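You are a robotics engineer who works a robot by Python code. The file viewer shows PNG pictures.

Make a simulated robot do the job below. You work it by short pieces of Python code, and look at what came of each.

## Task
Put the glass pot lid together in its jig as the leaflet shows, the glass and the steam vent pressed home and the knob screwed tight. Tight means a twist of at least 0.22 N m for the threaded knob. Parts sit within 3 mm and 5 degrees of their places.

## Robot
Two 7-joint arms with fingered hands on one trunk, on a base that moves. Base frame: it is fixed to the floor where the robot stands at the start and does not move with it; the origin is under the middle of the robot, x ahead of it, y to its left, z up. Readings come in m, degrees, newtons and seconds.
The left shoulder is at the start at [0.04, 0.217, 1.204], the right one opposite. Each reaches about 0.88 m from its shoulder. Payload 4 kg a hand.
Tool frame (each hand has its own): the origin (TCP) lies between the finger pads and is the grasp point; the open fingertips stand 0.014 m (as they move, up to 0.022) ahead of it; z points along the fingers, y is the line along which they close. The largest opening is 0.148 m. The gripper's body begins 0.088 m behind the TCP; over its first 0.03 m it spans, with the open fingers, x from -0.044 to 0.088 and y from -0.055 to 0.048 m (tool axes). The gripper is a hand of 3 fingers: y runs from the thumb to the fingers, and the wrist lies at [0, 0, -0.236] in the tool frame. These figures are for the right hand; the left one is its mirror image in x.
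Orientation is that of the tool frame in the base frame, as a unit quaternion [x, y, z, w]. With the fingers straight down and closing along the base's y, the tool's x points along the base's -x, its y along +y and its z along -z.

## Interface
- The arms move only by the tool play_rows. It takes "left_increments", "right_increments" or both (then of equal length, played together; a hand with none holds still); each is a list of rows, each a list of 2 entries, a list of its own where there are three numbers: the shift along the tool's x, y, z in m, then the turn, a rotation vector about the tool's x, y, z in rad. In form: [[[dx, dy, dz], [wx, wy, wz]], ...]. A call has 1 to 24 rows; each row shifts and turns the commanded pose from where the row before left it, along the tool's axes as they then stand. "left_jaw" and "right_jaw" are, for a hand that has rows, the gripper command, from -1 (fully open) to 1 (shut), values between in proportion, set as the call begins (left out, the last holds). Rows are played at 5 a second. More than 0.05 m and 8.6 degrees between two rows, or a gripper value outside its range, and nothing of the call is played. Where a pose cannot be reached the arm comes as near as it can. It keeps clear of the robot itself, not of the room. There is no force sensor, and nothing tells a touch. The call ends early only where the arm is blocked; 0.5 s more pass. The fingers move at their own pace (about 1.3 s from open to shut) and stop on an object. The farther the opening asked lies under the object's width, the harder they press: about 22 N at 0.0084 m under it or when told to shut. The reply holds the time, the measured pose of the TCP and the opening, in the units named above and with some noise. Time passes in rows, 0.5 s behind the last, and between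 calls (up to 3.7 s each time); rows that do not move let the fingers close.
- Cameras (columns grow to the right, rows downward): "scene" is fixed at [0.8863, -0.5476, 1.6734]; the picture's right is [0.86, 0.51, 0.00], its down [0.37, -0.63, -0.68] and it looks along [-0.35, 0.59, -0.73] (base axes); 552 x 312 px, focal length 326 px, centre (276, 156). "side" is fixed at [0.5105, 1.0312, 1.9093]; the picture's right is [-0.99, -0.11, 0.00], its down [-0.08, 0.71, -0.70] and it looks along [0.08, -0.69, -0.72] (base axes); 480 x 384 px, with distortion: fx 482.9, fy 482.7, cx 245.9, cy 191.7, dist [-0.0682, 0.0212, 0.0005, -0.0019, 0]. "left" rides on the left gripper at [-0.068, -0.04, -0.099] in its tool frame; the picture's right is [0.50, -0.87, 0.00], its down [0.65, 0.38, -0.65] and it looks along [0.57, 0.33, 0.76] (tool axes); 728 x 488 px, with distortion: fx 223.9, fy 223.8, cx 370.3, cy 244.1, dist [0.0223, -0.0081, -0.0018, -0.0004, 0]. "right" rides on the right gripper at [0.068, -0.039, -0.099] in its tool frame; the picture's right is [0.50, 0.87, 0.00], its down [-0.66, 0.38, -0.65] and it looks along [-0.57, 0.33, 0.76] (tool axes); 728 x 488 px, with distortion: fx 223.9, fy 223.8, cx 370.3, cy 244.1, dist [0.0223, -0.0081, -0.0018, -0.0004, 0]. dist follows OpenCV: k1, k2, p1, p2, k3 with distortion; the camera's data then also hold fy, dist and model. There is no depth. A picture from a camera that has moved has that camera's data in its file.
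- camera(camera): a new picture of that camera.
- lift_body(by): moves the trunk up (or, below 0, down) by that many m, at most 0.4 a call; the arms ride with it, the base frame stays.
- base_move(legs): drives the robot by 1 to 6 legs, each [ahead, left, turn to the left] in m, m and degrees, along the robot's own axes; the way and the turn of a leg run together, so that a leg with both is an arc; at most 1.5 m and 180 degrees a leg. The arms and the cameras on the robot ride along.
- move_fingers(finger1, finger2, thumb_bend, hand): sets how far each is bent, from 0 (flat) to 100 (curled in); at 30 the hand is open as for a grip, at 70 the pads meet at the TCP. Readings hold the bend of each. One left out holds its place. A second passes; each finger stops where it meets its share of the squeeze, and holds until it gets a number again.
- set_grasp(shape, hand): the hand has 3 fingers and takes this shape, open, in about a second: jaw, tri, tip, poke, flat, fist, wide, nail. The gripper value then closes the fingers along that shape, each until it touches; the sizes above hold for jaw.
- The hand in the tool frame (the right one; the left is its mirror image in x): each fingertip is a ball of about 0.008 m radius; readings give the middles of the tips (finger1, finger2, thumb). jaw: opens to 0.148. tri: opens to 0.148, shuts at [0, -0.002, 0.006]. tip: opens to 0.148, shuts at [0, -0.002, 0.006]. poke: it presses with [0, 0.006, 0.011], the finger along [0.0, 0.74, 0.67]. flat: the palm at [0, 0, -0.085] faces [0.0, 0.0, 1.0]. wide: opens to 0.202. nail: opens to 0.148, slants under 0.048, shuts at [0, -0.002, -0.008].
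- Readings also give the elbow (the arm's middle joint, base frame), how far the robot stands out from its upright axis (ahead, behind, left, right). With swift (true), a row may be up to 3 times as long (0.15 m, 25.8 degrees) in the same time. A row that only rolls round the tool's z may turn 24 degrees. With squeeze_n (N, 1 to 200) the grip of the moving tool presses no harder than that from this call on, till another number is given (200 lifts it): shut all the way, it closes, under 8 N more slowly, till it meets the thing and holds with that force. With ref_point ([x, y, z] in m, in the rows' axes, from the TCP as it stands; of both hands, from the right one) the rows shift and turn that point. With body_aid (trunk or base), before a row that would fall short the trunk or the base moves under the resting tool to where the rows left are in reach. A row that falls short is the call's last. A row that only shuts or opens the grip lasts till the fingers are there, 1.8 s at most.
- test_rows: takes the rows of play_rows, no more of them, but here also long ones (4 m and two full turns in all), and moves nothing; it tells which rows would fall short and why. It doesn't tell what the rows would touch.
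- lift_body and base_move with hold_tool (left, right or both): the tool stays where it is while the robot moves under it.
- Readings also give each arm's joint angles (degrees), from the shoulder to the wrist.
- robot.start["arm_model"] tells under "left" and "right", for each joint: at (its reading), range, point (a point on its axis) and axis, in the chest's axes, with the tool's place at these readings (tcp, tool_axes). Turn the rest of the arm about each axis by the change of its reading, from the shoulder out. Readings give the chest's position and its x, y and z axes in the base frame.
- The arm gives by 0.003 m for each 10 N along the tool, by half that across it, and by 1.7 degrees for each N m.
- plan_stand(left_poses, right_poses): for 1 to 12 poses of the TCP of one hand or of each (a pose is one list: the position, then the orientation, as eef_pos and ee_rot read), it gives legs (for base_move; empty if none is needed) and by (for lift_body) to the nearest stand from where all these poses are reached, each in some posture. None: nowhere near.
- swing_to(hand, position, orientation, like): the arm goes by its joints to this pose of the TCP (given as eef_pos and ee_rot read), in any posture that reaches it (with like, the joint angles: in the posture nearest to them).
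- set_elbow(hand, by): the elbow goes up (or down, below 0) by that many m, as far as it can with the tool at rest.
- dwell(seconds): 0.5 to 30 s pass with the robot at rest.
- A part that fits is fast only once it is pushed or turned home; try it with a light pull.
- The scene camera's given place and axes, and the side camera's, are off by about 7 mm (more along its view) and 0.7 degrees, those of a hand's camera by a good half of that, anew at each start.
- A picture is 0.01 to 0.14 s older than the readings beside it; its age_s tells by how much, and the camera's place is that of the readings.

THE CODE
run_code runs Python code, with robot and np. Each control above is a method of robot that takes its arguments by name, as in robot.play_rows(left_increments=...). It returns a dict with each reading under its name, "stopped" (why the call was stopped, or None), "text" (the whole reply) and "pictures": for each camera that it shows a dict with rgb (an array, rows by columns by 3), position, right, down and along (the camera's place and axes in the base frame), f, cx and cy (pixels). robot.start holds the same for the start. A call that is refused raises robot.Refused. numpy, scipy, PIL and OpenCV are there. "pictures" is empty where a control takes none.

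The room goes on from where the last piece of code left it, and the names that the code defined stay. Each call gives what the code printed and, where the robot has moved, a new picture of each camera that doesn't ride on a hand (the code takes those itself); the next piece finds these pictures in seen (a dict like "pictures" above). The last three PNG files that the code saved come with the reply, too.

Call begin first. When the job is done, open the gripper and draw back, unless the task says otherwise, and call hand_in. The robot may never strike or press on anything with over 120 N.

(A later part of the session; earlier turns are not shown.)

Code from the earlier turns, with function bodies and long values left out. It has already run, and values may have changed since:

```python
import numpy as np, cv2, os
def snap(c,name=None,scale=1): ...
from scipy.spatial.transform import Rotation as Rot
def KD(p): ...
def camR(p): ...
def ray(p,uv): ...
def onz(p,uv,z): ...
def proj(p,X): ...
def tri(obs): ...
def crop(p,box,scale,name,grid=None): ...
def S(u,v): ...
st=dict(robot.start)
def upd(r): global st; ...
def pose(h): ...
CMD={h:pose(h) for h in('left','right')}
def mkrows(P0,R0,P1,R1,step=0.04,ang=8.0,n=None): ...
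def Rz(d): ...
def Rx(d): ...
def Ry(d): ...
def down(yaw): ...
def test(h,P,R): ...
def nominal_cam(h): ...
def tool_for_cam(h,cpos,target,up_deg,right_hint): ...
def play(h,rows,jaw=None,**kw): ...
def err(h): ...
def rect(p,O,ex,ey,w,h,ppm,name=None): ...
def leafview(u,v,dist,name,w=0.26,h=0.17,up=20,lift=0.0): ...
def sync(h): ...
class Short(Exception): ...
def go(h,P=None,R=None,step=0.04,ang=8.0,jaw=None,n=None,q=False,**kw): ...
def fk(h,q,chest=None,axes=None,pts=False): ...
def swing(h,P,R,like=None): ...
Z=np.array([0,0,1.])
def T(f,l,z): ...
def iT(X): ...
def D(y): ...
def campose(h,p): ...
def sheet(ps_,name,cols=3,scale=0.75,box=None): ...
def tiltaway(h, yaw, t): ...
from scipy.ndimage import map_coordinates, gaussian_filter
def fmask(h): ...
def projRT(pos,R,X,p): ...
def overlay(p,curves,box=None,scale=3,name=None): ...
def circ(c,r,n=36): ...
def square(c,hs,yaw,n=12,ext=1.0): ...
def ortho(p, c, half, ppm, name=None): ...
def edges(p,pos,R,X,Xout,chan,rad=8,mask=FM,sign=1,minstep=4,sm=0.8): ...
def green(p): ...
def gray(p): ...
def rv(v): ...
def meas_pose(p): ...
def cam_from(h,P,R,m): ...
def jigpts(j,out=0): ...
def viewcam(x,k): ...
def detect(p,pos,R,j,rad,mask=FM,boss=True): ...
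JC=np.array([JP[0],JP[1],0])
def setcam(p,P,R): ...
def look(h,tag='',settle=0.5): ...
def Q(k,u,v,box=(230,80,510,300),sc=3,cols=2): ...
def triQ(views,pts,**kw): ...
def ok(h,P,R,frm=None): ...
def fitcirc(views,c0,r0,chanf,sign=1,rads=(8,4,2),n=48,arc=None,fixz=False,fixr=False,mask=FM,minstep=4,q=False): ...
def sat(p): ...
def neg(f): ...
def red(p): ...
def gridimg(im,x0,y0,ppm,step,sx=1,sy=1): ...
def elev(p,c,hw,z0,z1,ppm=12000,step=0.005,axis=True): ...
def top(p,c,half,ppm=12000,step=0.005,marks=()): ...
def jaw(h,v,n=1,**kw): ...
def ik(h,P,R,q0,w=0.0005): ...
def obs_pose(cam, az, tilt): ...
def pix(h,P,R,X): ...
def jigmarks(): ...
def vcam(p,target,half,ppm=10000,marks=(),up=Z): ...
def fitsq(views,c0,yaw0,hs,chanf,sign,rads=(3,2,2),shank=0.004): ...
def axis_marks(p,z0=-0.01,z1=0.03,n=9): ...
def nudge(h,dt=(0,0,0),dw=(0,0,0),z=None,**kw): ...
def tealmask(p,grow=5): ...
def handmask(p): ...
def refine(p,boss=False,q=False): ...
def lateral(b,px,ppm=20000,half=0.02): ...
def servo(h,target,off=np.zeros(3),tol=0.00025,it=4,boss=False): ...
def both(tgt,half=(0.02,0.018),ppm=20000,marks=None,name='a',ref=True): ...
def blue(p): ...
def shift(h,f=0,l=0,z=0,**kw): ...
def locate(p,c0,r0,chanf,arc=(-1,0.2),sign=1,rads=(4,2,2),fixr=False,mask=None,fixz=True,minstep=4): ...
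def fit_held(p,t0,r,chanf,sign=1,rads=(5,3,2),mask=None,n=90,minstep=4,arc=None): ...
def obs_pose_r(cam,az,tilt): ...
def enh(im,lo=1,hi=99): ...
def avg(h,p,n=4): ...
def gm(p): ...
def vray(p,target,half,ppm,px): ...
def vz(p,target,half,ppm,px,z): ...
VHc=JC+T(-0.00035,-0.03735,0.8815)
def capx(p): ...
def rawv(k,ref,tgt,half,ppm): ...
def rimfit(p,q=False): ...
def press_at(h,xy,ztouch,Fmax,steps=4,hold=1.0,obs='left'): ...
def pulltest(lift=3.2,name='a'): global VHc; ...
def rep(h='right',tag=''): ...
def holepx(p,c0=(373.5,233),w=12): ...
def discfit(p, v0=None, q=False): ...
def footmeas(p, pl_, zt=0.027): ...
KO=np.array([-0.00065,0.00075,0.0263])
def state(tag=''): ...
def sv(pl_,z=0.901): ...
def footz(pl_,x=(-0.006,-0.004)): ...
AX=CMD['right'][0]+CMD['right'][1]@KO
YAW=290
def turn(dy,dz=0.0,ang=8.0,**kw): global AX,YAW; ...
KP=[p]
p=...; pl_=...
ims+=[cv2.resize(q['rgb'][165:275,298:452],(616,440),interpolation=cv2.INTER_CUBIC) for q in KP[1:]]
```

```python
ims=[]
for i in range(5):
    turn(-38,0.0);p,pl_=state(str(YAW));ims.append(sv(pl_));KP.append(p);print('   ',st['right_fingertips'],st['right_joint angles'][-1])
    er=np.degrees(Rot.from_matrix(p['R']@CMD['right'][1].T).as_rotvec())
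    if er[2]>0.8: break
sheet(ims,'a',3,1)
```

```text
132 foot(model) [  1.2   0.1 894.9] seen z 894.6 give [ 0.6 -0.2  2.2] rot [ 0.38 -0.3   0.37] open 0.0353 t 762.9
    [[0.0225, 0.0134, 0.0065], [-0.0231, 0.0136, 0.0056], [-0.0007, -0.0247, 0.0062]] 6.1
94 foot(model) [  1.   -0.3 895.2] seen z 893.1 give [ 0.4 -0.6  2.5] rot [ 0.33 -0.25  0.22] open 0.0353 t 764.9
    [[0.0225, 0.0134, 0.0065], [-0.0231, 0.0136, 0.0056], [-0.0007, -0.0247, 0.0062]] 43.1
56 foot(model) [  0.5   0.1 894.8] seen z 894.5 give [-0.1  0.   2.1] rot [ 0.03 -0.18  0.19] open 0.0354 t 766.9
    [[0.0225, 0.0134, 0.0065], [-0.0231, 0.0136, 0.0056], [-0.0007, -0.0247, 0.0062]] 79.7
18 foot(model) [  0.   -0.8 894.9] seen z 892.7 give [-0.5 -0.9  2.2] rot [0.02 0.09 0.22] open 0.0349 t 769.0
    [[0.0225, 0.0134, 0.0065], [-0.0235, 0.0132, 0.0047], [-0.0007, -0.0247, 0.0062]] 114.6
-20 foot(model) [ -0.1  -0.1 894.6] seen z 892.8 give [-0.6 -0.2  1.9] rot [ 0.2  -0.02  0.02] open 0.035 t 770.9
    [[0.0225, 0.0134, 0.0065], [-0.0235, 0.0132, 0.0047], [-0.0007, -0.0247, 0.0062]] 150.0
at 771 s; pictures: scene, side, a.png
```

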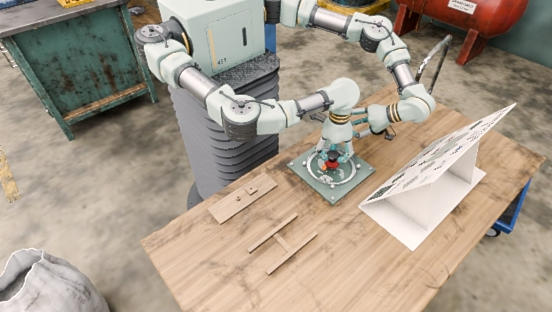

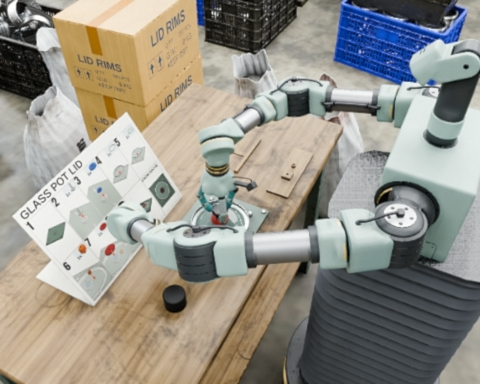

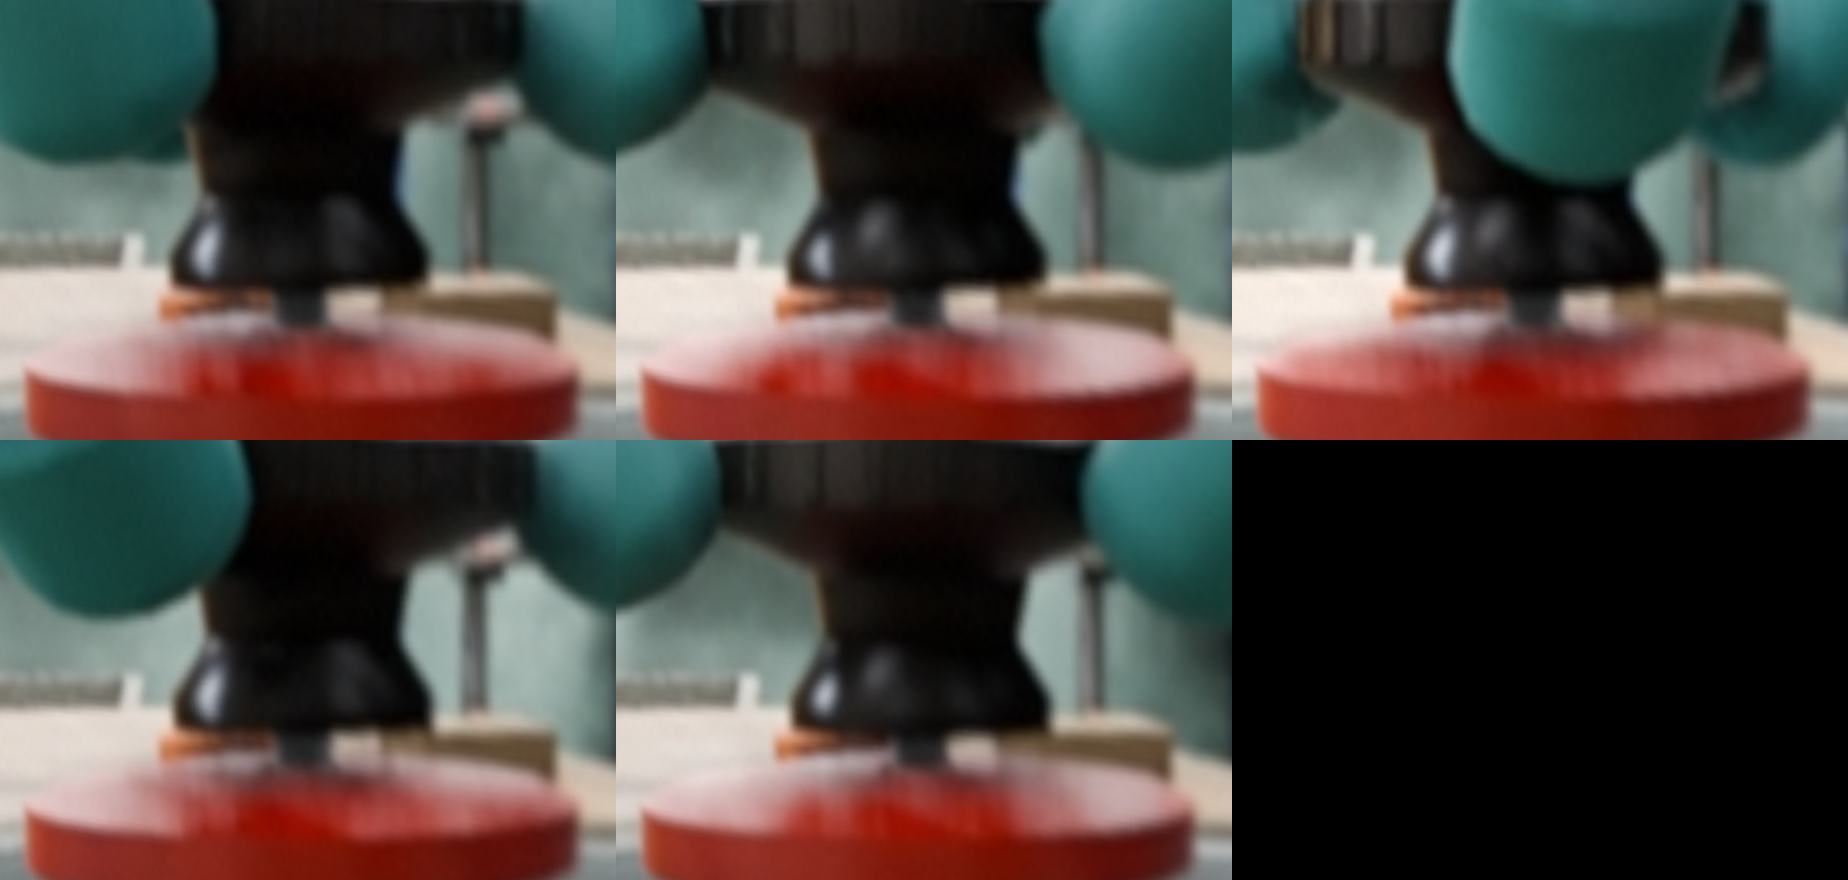

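```python
def footz(pl_,x=(0.0032,0.0055)):
    ppm=20000;im=vcam(pl_,JC+[0,0,0.895],(0.015,0.010),ppm).astype(float)
    s=gaussian_filter(im[:,int((x[0]+0.015)*ppm):int((x[1]+0.015)*ppm),0].mean(1),2)
    lo=np.median(s[120:170]);hi=s[180:330].max();k0=np.argmax(s[150:]>(lo+hi)/2)+150
    return 0.895-(k0-200)/ppm
def release():
    global AX
    AX=AX+[0,0,0.0012];turn(0,0,n=1)
    jaw('right',0.15,n=2)
def free_look():
    pl_=look('left',settle=0);avg('left',pl_,3);return pl_
release();FL=[free_look()];print('free',footz(FL[-1]))
turn(155,ang=8.5);turn(155,ang=8.5)
p,pl_=state('rewound');print(st['right_joint angles'])
sheet([sv(FL[-1]),sv(pl_),cv2.resize(p['rgb'][165:275,298:452],(616,440),interpolation=cv2.INTER_CUBIC)],'a',3,1)
```

```text
frame diff 4.794356684981685
free 0.89415
rewound foot(model) [  0.1  -0.5 894.3] seen z 894.1 give [-0.5 -0.7  0.4] rot [ 0.18 -0.01  0.22] open 0.0624 t 782.7
[98.5, -3.4, -112.7, 76.0, -99.2, 82.5, -148.6]
at 783 s; pictures: scene, side, a.png
```

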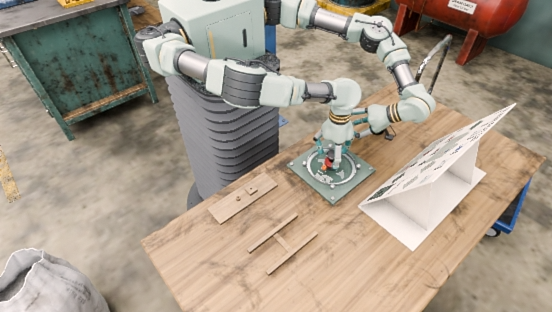

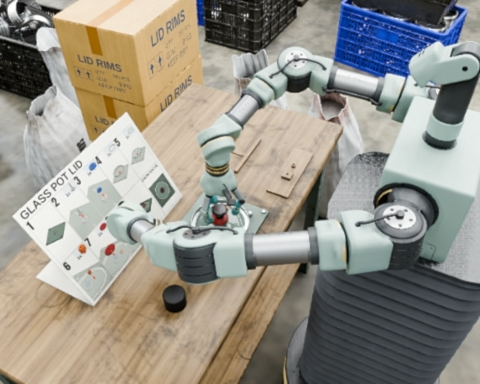

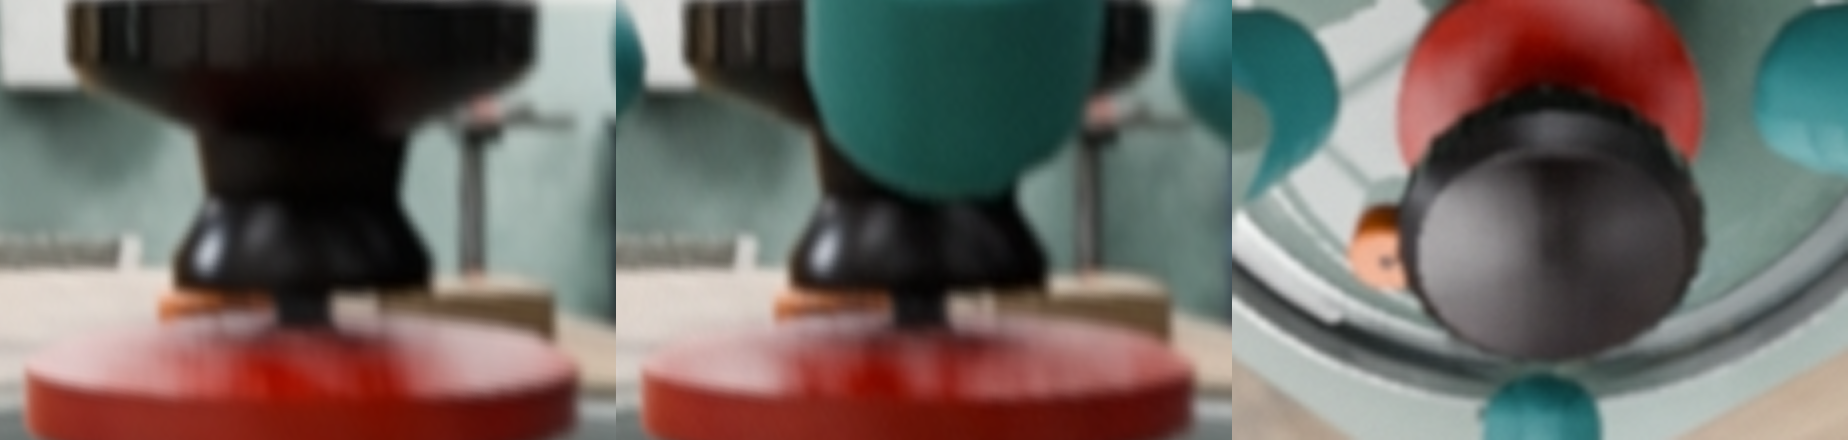

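```python
def tipaz():
    tp=np.array(st['right_fingertips']);return (np.degrees(np.arctan2(tp[:,1],tp[:,0]))-[30,150,-90]).round(1)
def stroke(steps=(-62,-62,-62,-62,-62),dzs=-0.16,sq=10,lim=0.75):
    jaw('right',1.0,n=1,squeeze_n=sq);upd(robot.dwell(seconds=0.5))
    turn(0,-0.7,n=1);out=[]
    for s in steps:
        turn(s,dzs);p,pl_=state(str(YAW));out.append((p,pl_));print('      tips az',tipaz())
        er=np.degrees(Rot.from_matrix(p['R']@CMD['right'][1].T).as_rotvec())
        if er[2]>lim: print('resists');break
    return out
AX=AX+T(-0.0001,0.0001,0)
o=stroke()
sheet([sv(b) for a,b in o],'a',3,1)
```

```text
228 foot(model) [ -0.    0.2 894. ] seen z 894.7 give [-0.3 -0.1  1. ] rot [0.39 0.28 0.4 ] open 0.0359 t 788.9
      tips az [-2.3  0.3 -0.2]
166 foot(model) [  0.5   0.  893.9] seen z 894.7 give [ 0.2 -0.3  1.1] rot [0.34 0.19 0.12] open 0.0361 t 791.4
      tips az [-2.3  0.3 -0.2]
104 foot(model) [  1.   -0.2 893.9] seen z 894.2 give [ 0.6 -0.6  1.2] rot [0.45 0.04 0.25] open 0.0361 t 794.0
      tips az [-2.3  0.3 -0.2]
42 foot(model) [  0.1  -0.6 893.8] seen z 893.2 give [-0.4 -0.8  1.3] rot [ 0.13 -0.14  0.36] open 0.0361 t 797.1
      tips az [-2.3  0.3 -0.2]
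-20 foot(model) [ -0.7  -0.6 894.3] seen z 893.4 give [-1.1 -0.8  1.9] rot [0.14 0.13 0.48] open 0.0361 t 800.5
      tips az [ 0.2  0.3 -0.2]
at 801 s; pictures: scene, side, a.png
```

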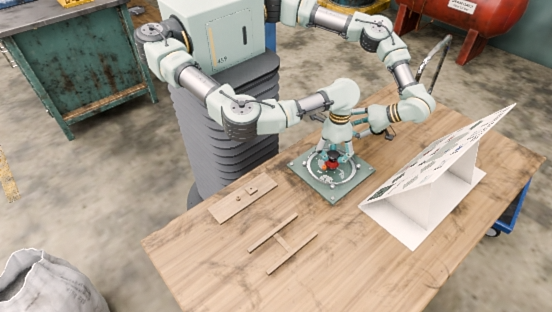

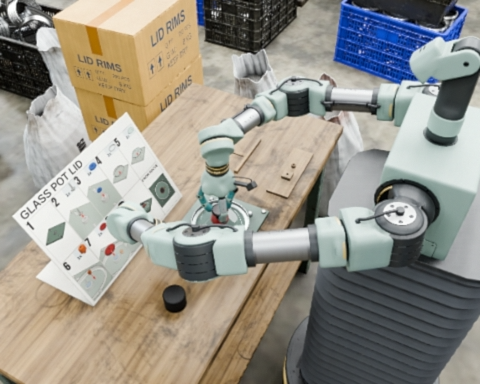

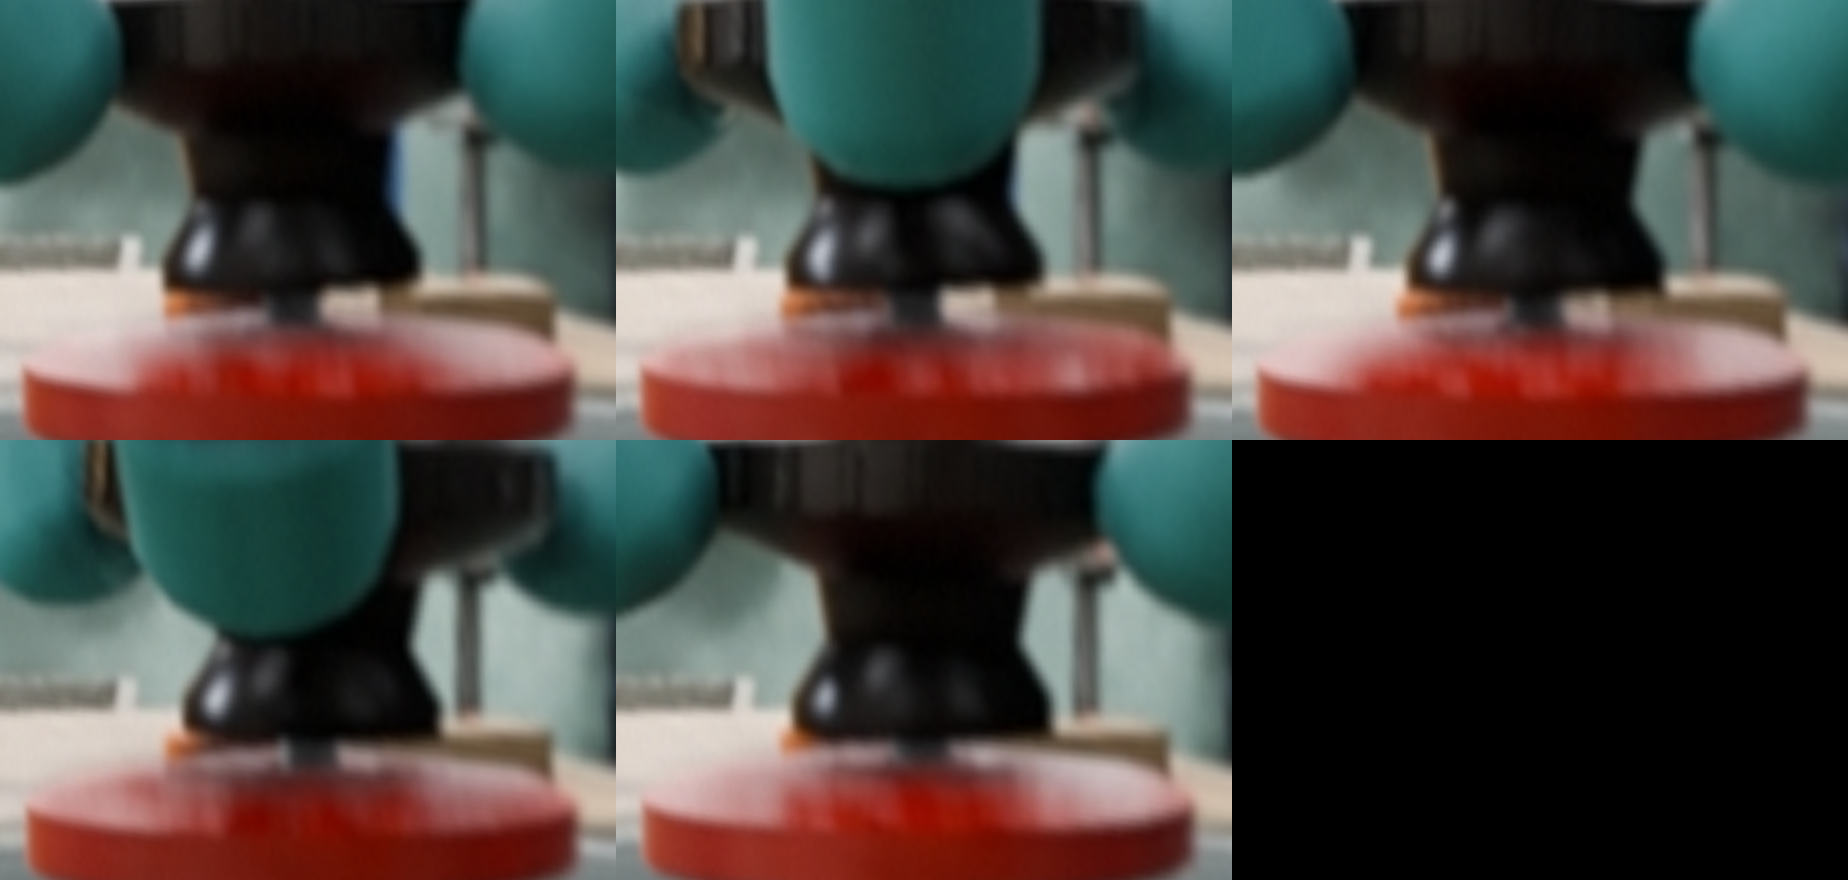

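```python
def headfit(p,zf,q=False):
    c,r=fitcirc([p],[JC[0],JC[1],zf+0.0252],0.0213,neg(lambda p:p['rgb'].astype(float).max(2)),1,(5,3,2),n=96,arc=(-1,0.05),fixz=True,fixr=False,mask=tealmask(p,3),q=True)
    t=p['R'].T@(c-p['P'])*1000
    if not q: print('head-jig',(iT(c-JC)*1000).round(2),'r',round(r*1000,1),'tool',t.round(2))
    return c,t
for i,q in enumerate(KP): headfit(q,0.895-0.0001*i)
print()
for i,(q,_) in enumerate(o): headfit(q,0.894-0.00015*i)
release();FL.append(free_look());print('free',footz(FL[-1]))
p=look('right');refine(p,q=True);c,t=headfit(p,0.8934)
sheet([sv(FL[-2]),sv(FL[-1]),cv2.resize(overlay(p,[circ(c,0.0213,48)],box=(298,165,452,275),scale=4),(616,440))],'a',3,1)
```

```text
head-jig [  1.16  -0.37 920.2 ] r 21.3 tool [-1.73  1.44  1.31]
head-jig [  0.71  -1.79 920.1 ] r 21.1 tool [-2.49  2.1   1.2 ]
head-jig [ -0.78  -1.92 920.  ] r 21.1 tool [-2.95  2.31  1.51]
head-jig [ -1.18  -0.52 919.9 ] r 21.2 tool [-2.2   2.11  1.67]
head-jig [ -0.05   0.12 919.8 ] r 21.6 tool [-1.65  1.47  1.39]
head-jig [ -0.61   0.92 919.7 ] r 21.3 tool [-2.16  2.17  1.77]
head-jig [  0.11   1.43 919.6 ] r 21.3 tool [-1.58  1.8   1.46]
head-jig [  0.96   0.79 919.5 ] r 21.3 tool [-1.98  1.98  1.67]
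head-jig [  1.76   0.6  919.4 ] r 21.2 tool [-2.08  2.08  1.5 ]

head-jig [  1.01  -2.98 919.2 ] r 21.1 tool [-2.34  3.4   1.03]
head-jig [ -1.05  -2.08 919.05] r 21.4 tool [-1.8   3.07  1.15]
head-jig [ -1.    -0.11 918.9 ] r 21.8 tool [-1.42  2.71  1.28]
head-jig [ -0.78   1.5  918.75] r 21.5 tool [-1.45  2.91  1.33]
head-jig [  2.27   1.95 918.6 ] r 21.3 tool [-2.51  4.16  1.97]
frame diff 4.749214668528193
free 0.89305
head-jig [  1.87   0.55 918.6 ] r 21.2 tool [-2.65  2.61  3.03]
at 804 s; pictures: scene, side, a.png
```

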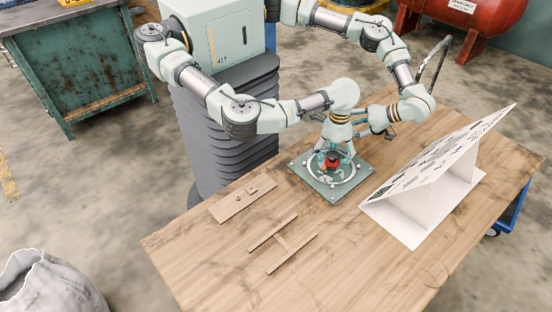

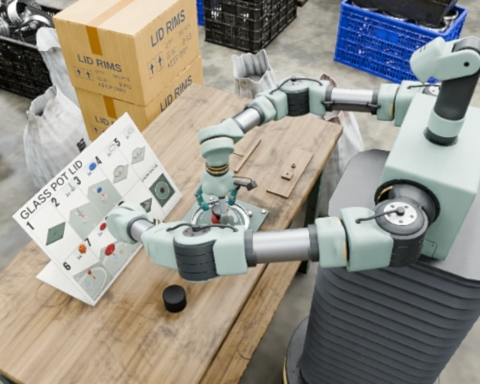

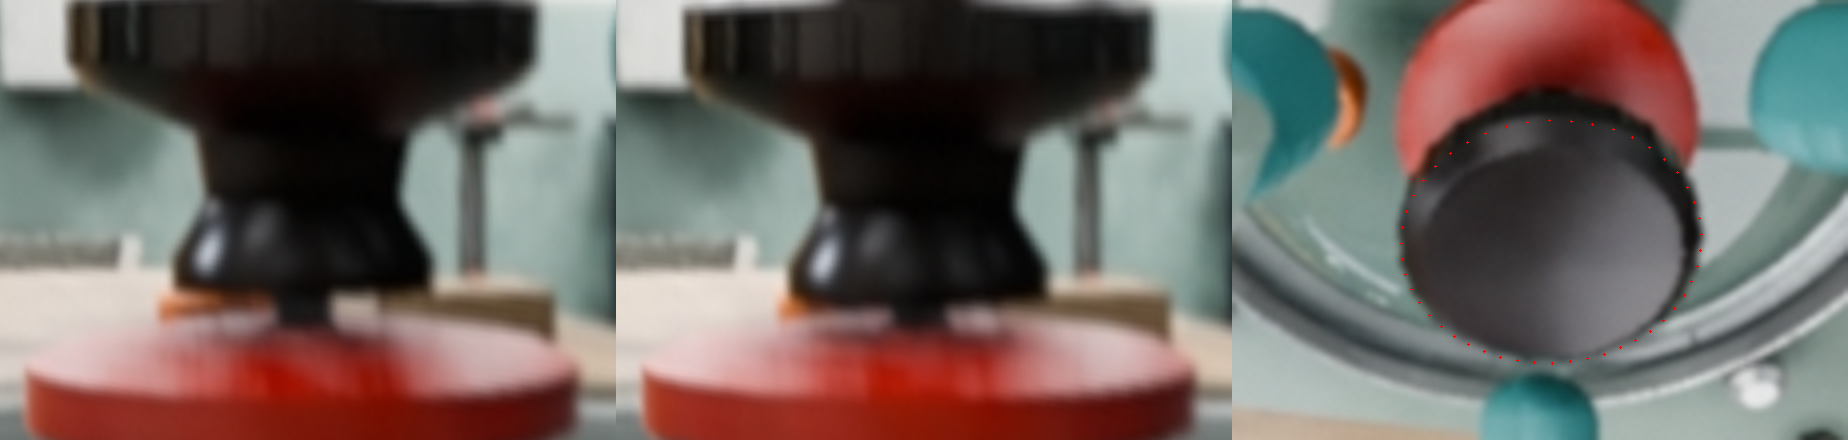

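```python
KO0=np.array([-0.0006,0.0012,0.0263])
def rewind(zf,to=290):
    global KO,AX
    KO=KO0.copy();AX=np.array([AX[0],AX[1],zf])
    d=to-YAW
    turn(d/2,ang=8.5);turn(d/2,ang=8.5)
def grip(zf,sq=10):
    global KO
    p0=look('right');refine(p0,q=True);c0,t0=headfit(p0,zf)
    jaw('right',1.0,n=1,squeeze_n=sq);upd(robot.dwell(seconds=0.5))
    p1=look('right',settle=0);refine(p1,q=True);c1,t1=headfit(p1,zf)
    d=(t1-t0)/1000;d[2]=0
    true0=p0['R'].T@(JC-p0['P']);true0[2]=0
    print('shift in tool',(d*1000).round(2),'axis in tool before',(true0*1000).round(2))
    KO=np.r_[(true0+d)[:2],0.0263];print('KO',KO*1000)
def stroke(steps=(-62,-62,-62,-62,-62),dzs=-0.17,lim=0.75,pre=-0.6):
    turn(0,pre,n=1);out=[]
    for s in steps:
        turn(s,dzs);p,pl_=state(str(YAW));out.append((p,pl_));print('      tips az',tipaz())
        er=np.degrees(Rot.from_matrix(p['R']@CMD['right'][1].T).as_rotvec())
        if er[2]>lim: print('resists');break
    return out
print(iT(AX-JC)*1000)
AX=JC+T(0.0002,0.0004,0.893)
rewind(0.8930);grip(0.8932);o=stroke()
sheet([sv(b) for a,b in o],'a',3,1)
```

```text
[  0.4607   0.1658 893.5561]
head-jig [  0.98  -1.07 918.4 ] r 21.3 tool [-1.49  1.86  3.22]
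head-jig [  1.41  -1.31 918.4 ] r 21.3 tool [-1.95  2.24  2.69]
shift in tool [-0.46  0.38  0.  ] axis in tool before [-7.91  2.96  0.  ]
KO [-8.3633  3.3402 26.3   ]
228.0 foot(model) [ -1.1  -1.8 894.7] seen z 891.8 give [-1.3 -2.1  2.4] rot [-0.11  0.31  0.6 ] open 0.0363 t 818.2
      tips az [ 0.7  0.4 -2.2]
166.0 foot(model) [ -2.4   0.5 894.6] seen z 893.5 give [-2.4  0.   2.5] rot [0.36 0.29 0.39] open 0.0363 t 820.7
      tips az [ 1.2  0.4 -2.2]
104.0 foot(model) [ -1.3   2.4 894.7] seen z 894.3 give [-1.4  1.7  2.8] rot [ 0.67 -0.01  0.55] open 0.0358 t 823.3
      tips az [ 1.2  0.4 -2.2]
42.0 foot(model) [  1.1   1.9 894.6] seen z 893.2 give [0.9 1.  2.7] rot [ 0.87 -0.54  0.41] open 0.0364 t 825.9
      tips az [ 1.2  0.5 -2.2]
-20.0 foot(model) [  2.7  -0.6 894.1] seen z 890.6 give [ 2.5 -1.1  2.5] rot [ 0.11 -0.18  0.22] open 0.0367 t 828.5
      tips az [ 1.2 -0.3 -2.2]
at 828 s; pictures: scene, side, a.png
```

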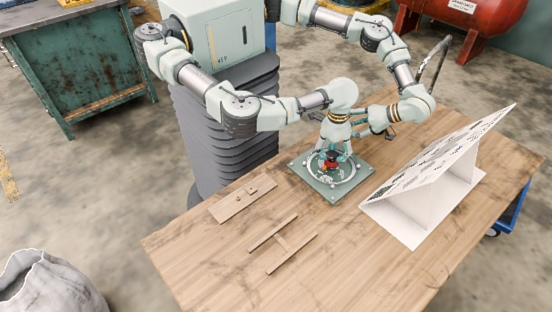

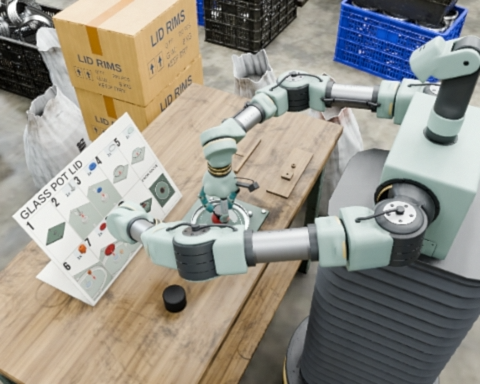

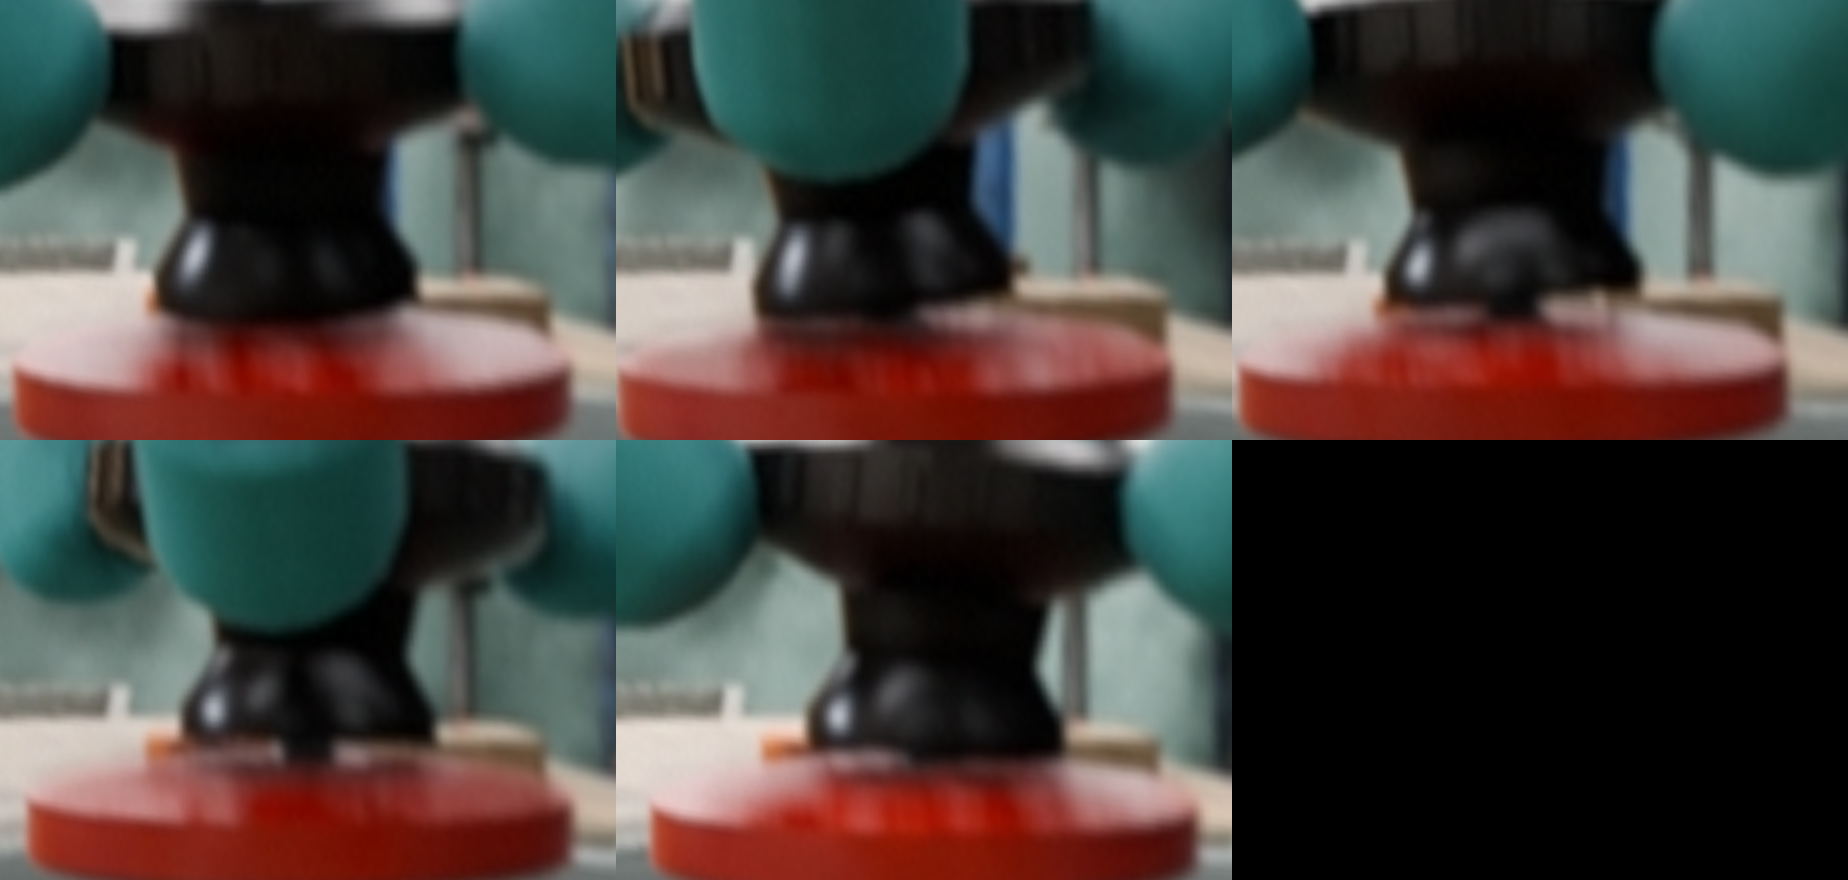

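```python
KO=np.array([-0.001,0.0015,0.0263]);turn(0,0.5,n=5)
p,pl_=state('recentred');a=sv(pl_)
jaw('right',0.15,n=2);FL.append(free_look());print('free',footz(FL[-1]))
p=look('right');refine(p,q=True)
sheet([a,sv(FL[-2]),sv(FL[-1])],'a',3,1)
sheet([vcam(k,JC+[0,0,0.885],(0.085,0.03),10000) for k in (FL[0],FL[-1])],'b',1,1)
```

```text
recentred foot(model) [ -0.6   0.2 894.6] seen z 892.0 give [-0.6 -0.3  2.5] rot [0.25 0.33 0.2 ] open 0.036 t 830.6
frame diff 12.727359559839067
free 0.89165
at 832 s; pictures: scene, side, a.png, b.png
```

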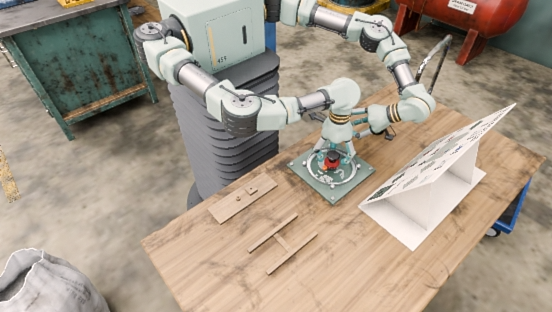

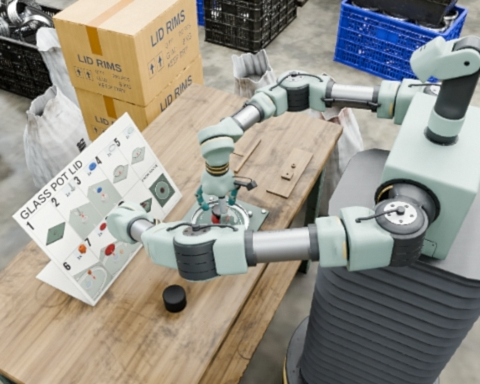

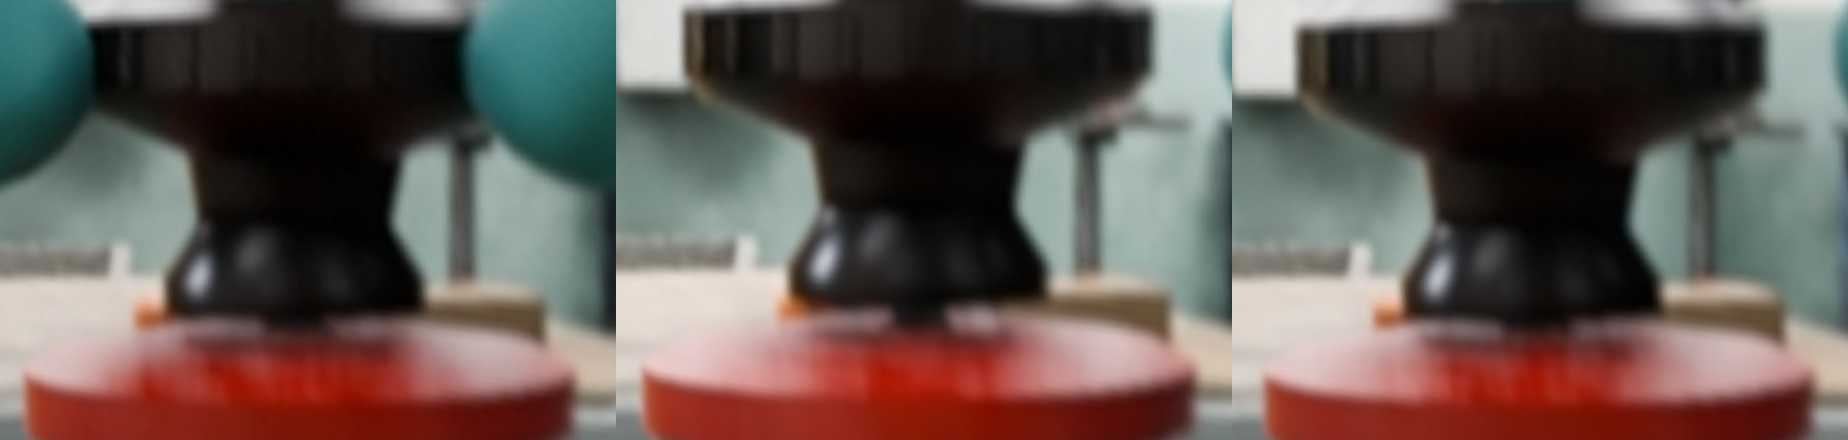

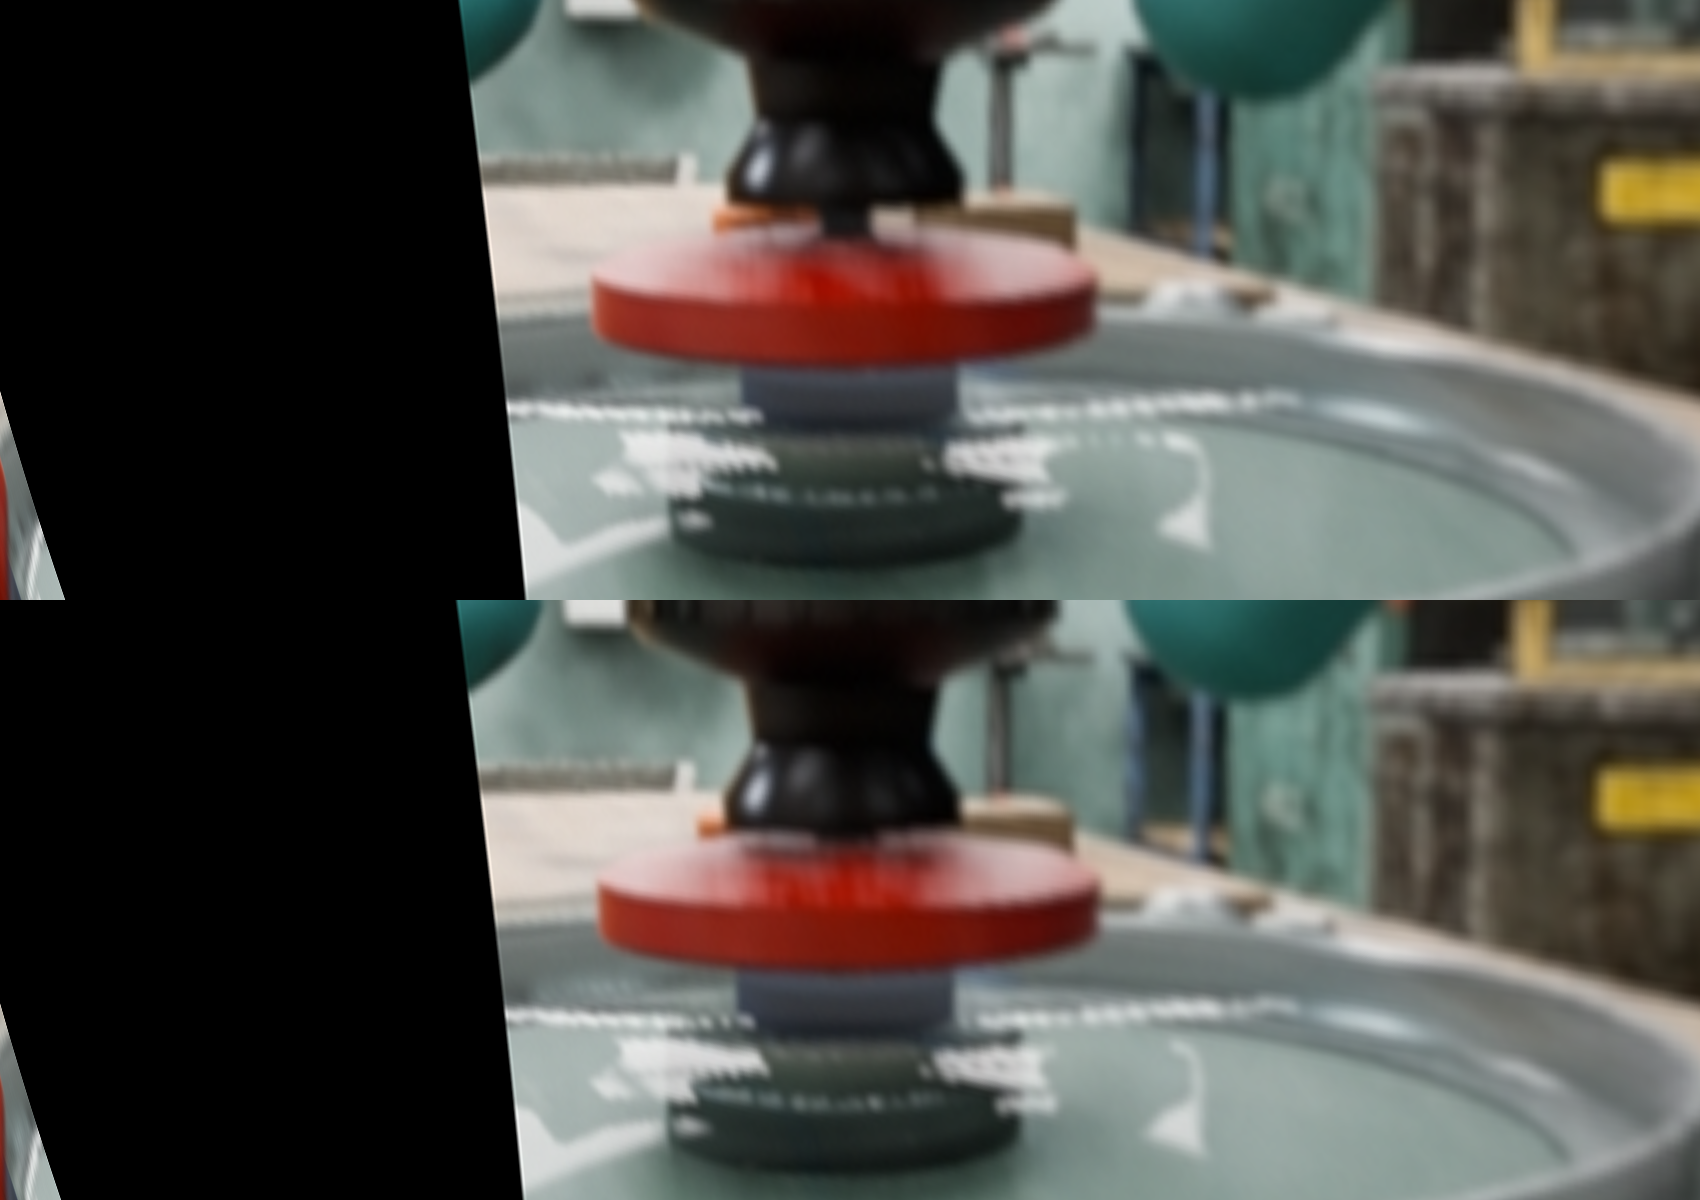

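```python
go('right',[JC[0],JC[1],0.975],D(YAW),step=0.01,q=True)
def ventfit(p):
    c,r=fitcirc([p],VHc*[1,1,0]+Z*0.891,0.0068,lambda p:(p['rgb'][...,0].astype(float)-p['rgb'][...,2]),1,(5,3,2),n=36,arc=(-1,0.1),fixz=True,mask=None,q=True)
    d=iT(c-JC)*1000;print('vent',d.round(1),'r',round(r*1000,1),'az',np.degrees(np.arctan2(d[1],d[0])).round(1));return c,r
SV=[]
for y in (20,70,110):
    YAW=y;go('right',None,D(y),q=True,ang=8.5);p=look('right');refine(p,q=True);print(rimfit(p));ventfit(p);SV.append(p)
def ventdot(p):
    im=top(p,VHc*[1,1,0]+Z*0.891,0.012,ppm=25000,step=0.002);return im
sheet([ventdot(q) for q in SV],'a',3,1)
sheet([top(SV[1],JC+Z*0.875,0.11,ppm=4500,step=0.02)],'b',1,1)
```

```text
(array([0.22, 0.01]), array([-0.06, -0.33]))
vent [  2.2 -37.1 891. ] r 7.3 az -86.7
(array([0.28, 0.25]), array([ 0.46, -0.19]))
vent [  2.5 -37.  891. ] r 7.5 az -86.2
(array([0.53, 0.27]), array([ 0.85, -0.06]))
vent [  2.5 -36.7 891. ] r 7.2 az -86.1
at 840 s; pictures: scene, side, a.png, b.png
```

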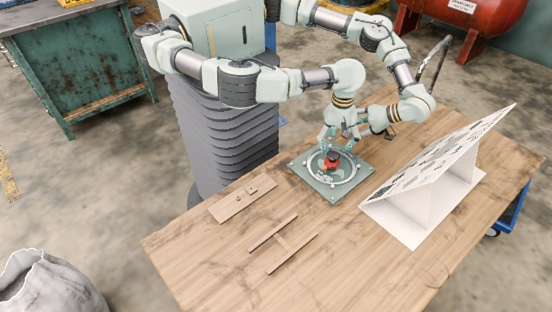

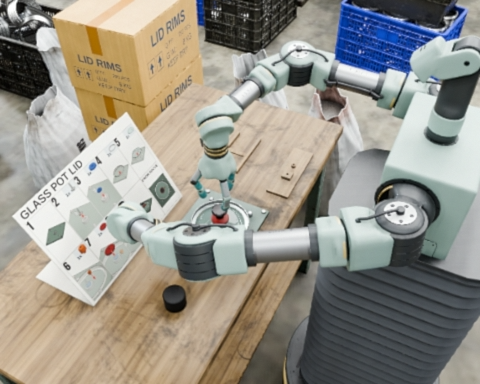

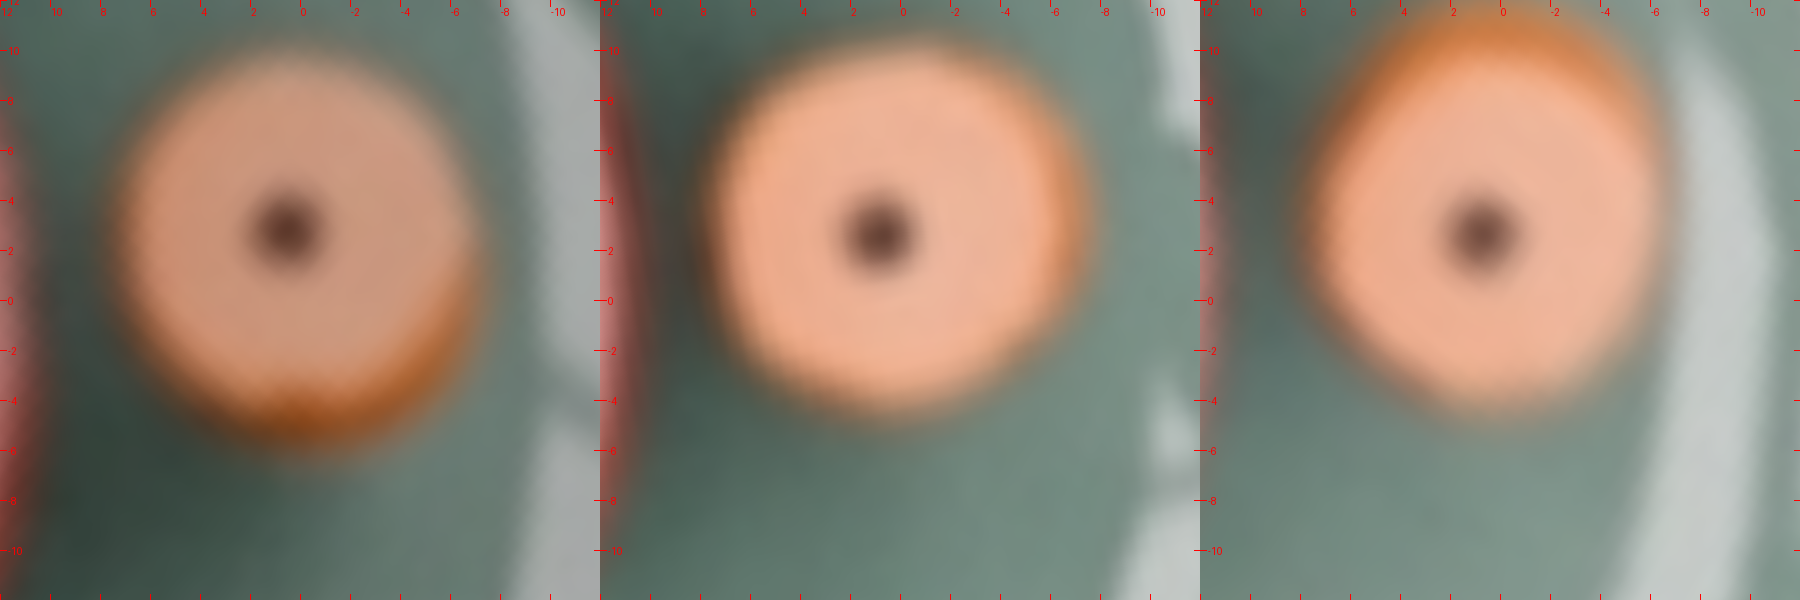

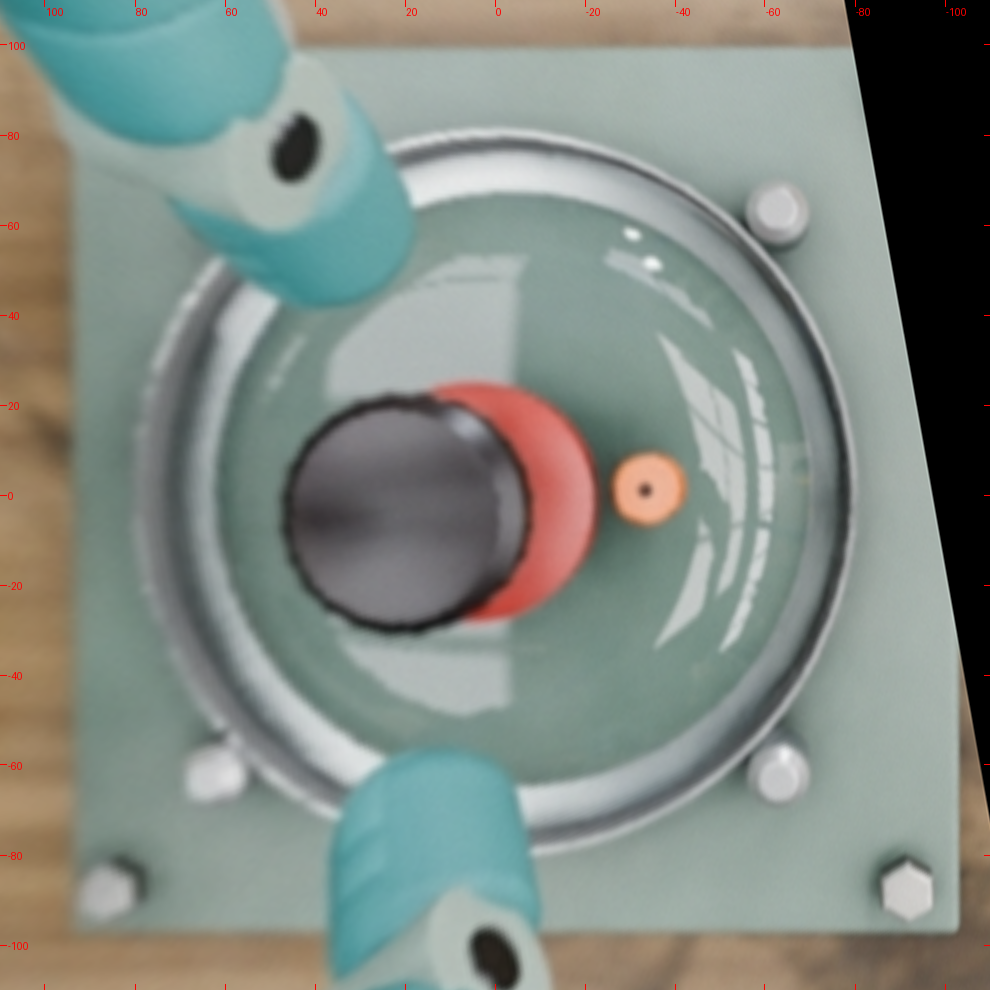

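```python
def grip(zf,sq=10):
    global KO
    p0=look('right');refine(p0,q=True);c0,t0=headfit(p0,zf)
    jaw('right',1.0,n=1,squeeze_n=sq);upd(robot.dwell(seconds=0.5))
    p1=look('right',settle=0);refine(p1,q=True);c1,t1=headfit(p1,zf)
    d=(t1-t0)/1000;d[2]=0
    true0=p0['R'].T@(JC+Z*zf-p0['P'])
    print('shift in tool',(d*1000).round(2),'axis in tool before',(true0*1000).round(2))
    k=np.r_[(true0+d)[:2],0.0263];print('KO',k*1000)
    assert np.abs(k-KO0).max()<0.002
    KO=k
KO=KO0.copy();YAW=290
go('right',None,D(200),q=True,ang=8.5);go('right',None,D(290),q=True,ang=8.5)
AX=JC+T(0.0003,0.0003,0.8922)
go('right',AX-D(290)@KO+Z*0.012,D(290),step=0.012,q=True);turn(0,0,step=0.004)
p,pl_=state('before')
grip(0.8922)
turn(0,0,n=2);p,pl2=state('gripped')
sheet([sv(pl_),sv(pl2),cv2.resize(p['rgb'][165:275,298:452],(616,440),interpolation=cv2.INTER_CUBIC)],'a',3,1)
```

```text
before foot(model) [  0.1   0.8 894.7] seen z 891.6 give [-0.   0.4  2.5] rot [0.34 0.23 0.23] open 0.0617 t 848.6
head-jig [  1.36  -0.98 917.4 ] r 21.3 tool [-2.44  1.62  3.68]
head-jig [  0.55  -1.   917.4 ] r 21.4 tool [-2.15  0.87  3.09]
shift in tool [ 0.29 -0.75  0.  ] axis in tool before [-1.2   0.79 28.89]
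KO [-0.9055  0.0345 26.3   ]
gripped foot(model) [ -0.    0.3 894.3] seen z 891.8 give [-0.2 -0.2  2.1] rot [0.33 0.24 0.2 ] open 0.0385 t 852.2
at 852 s; pictures: scene, side, a.png
```

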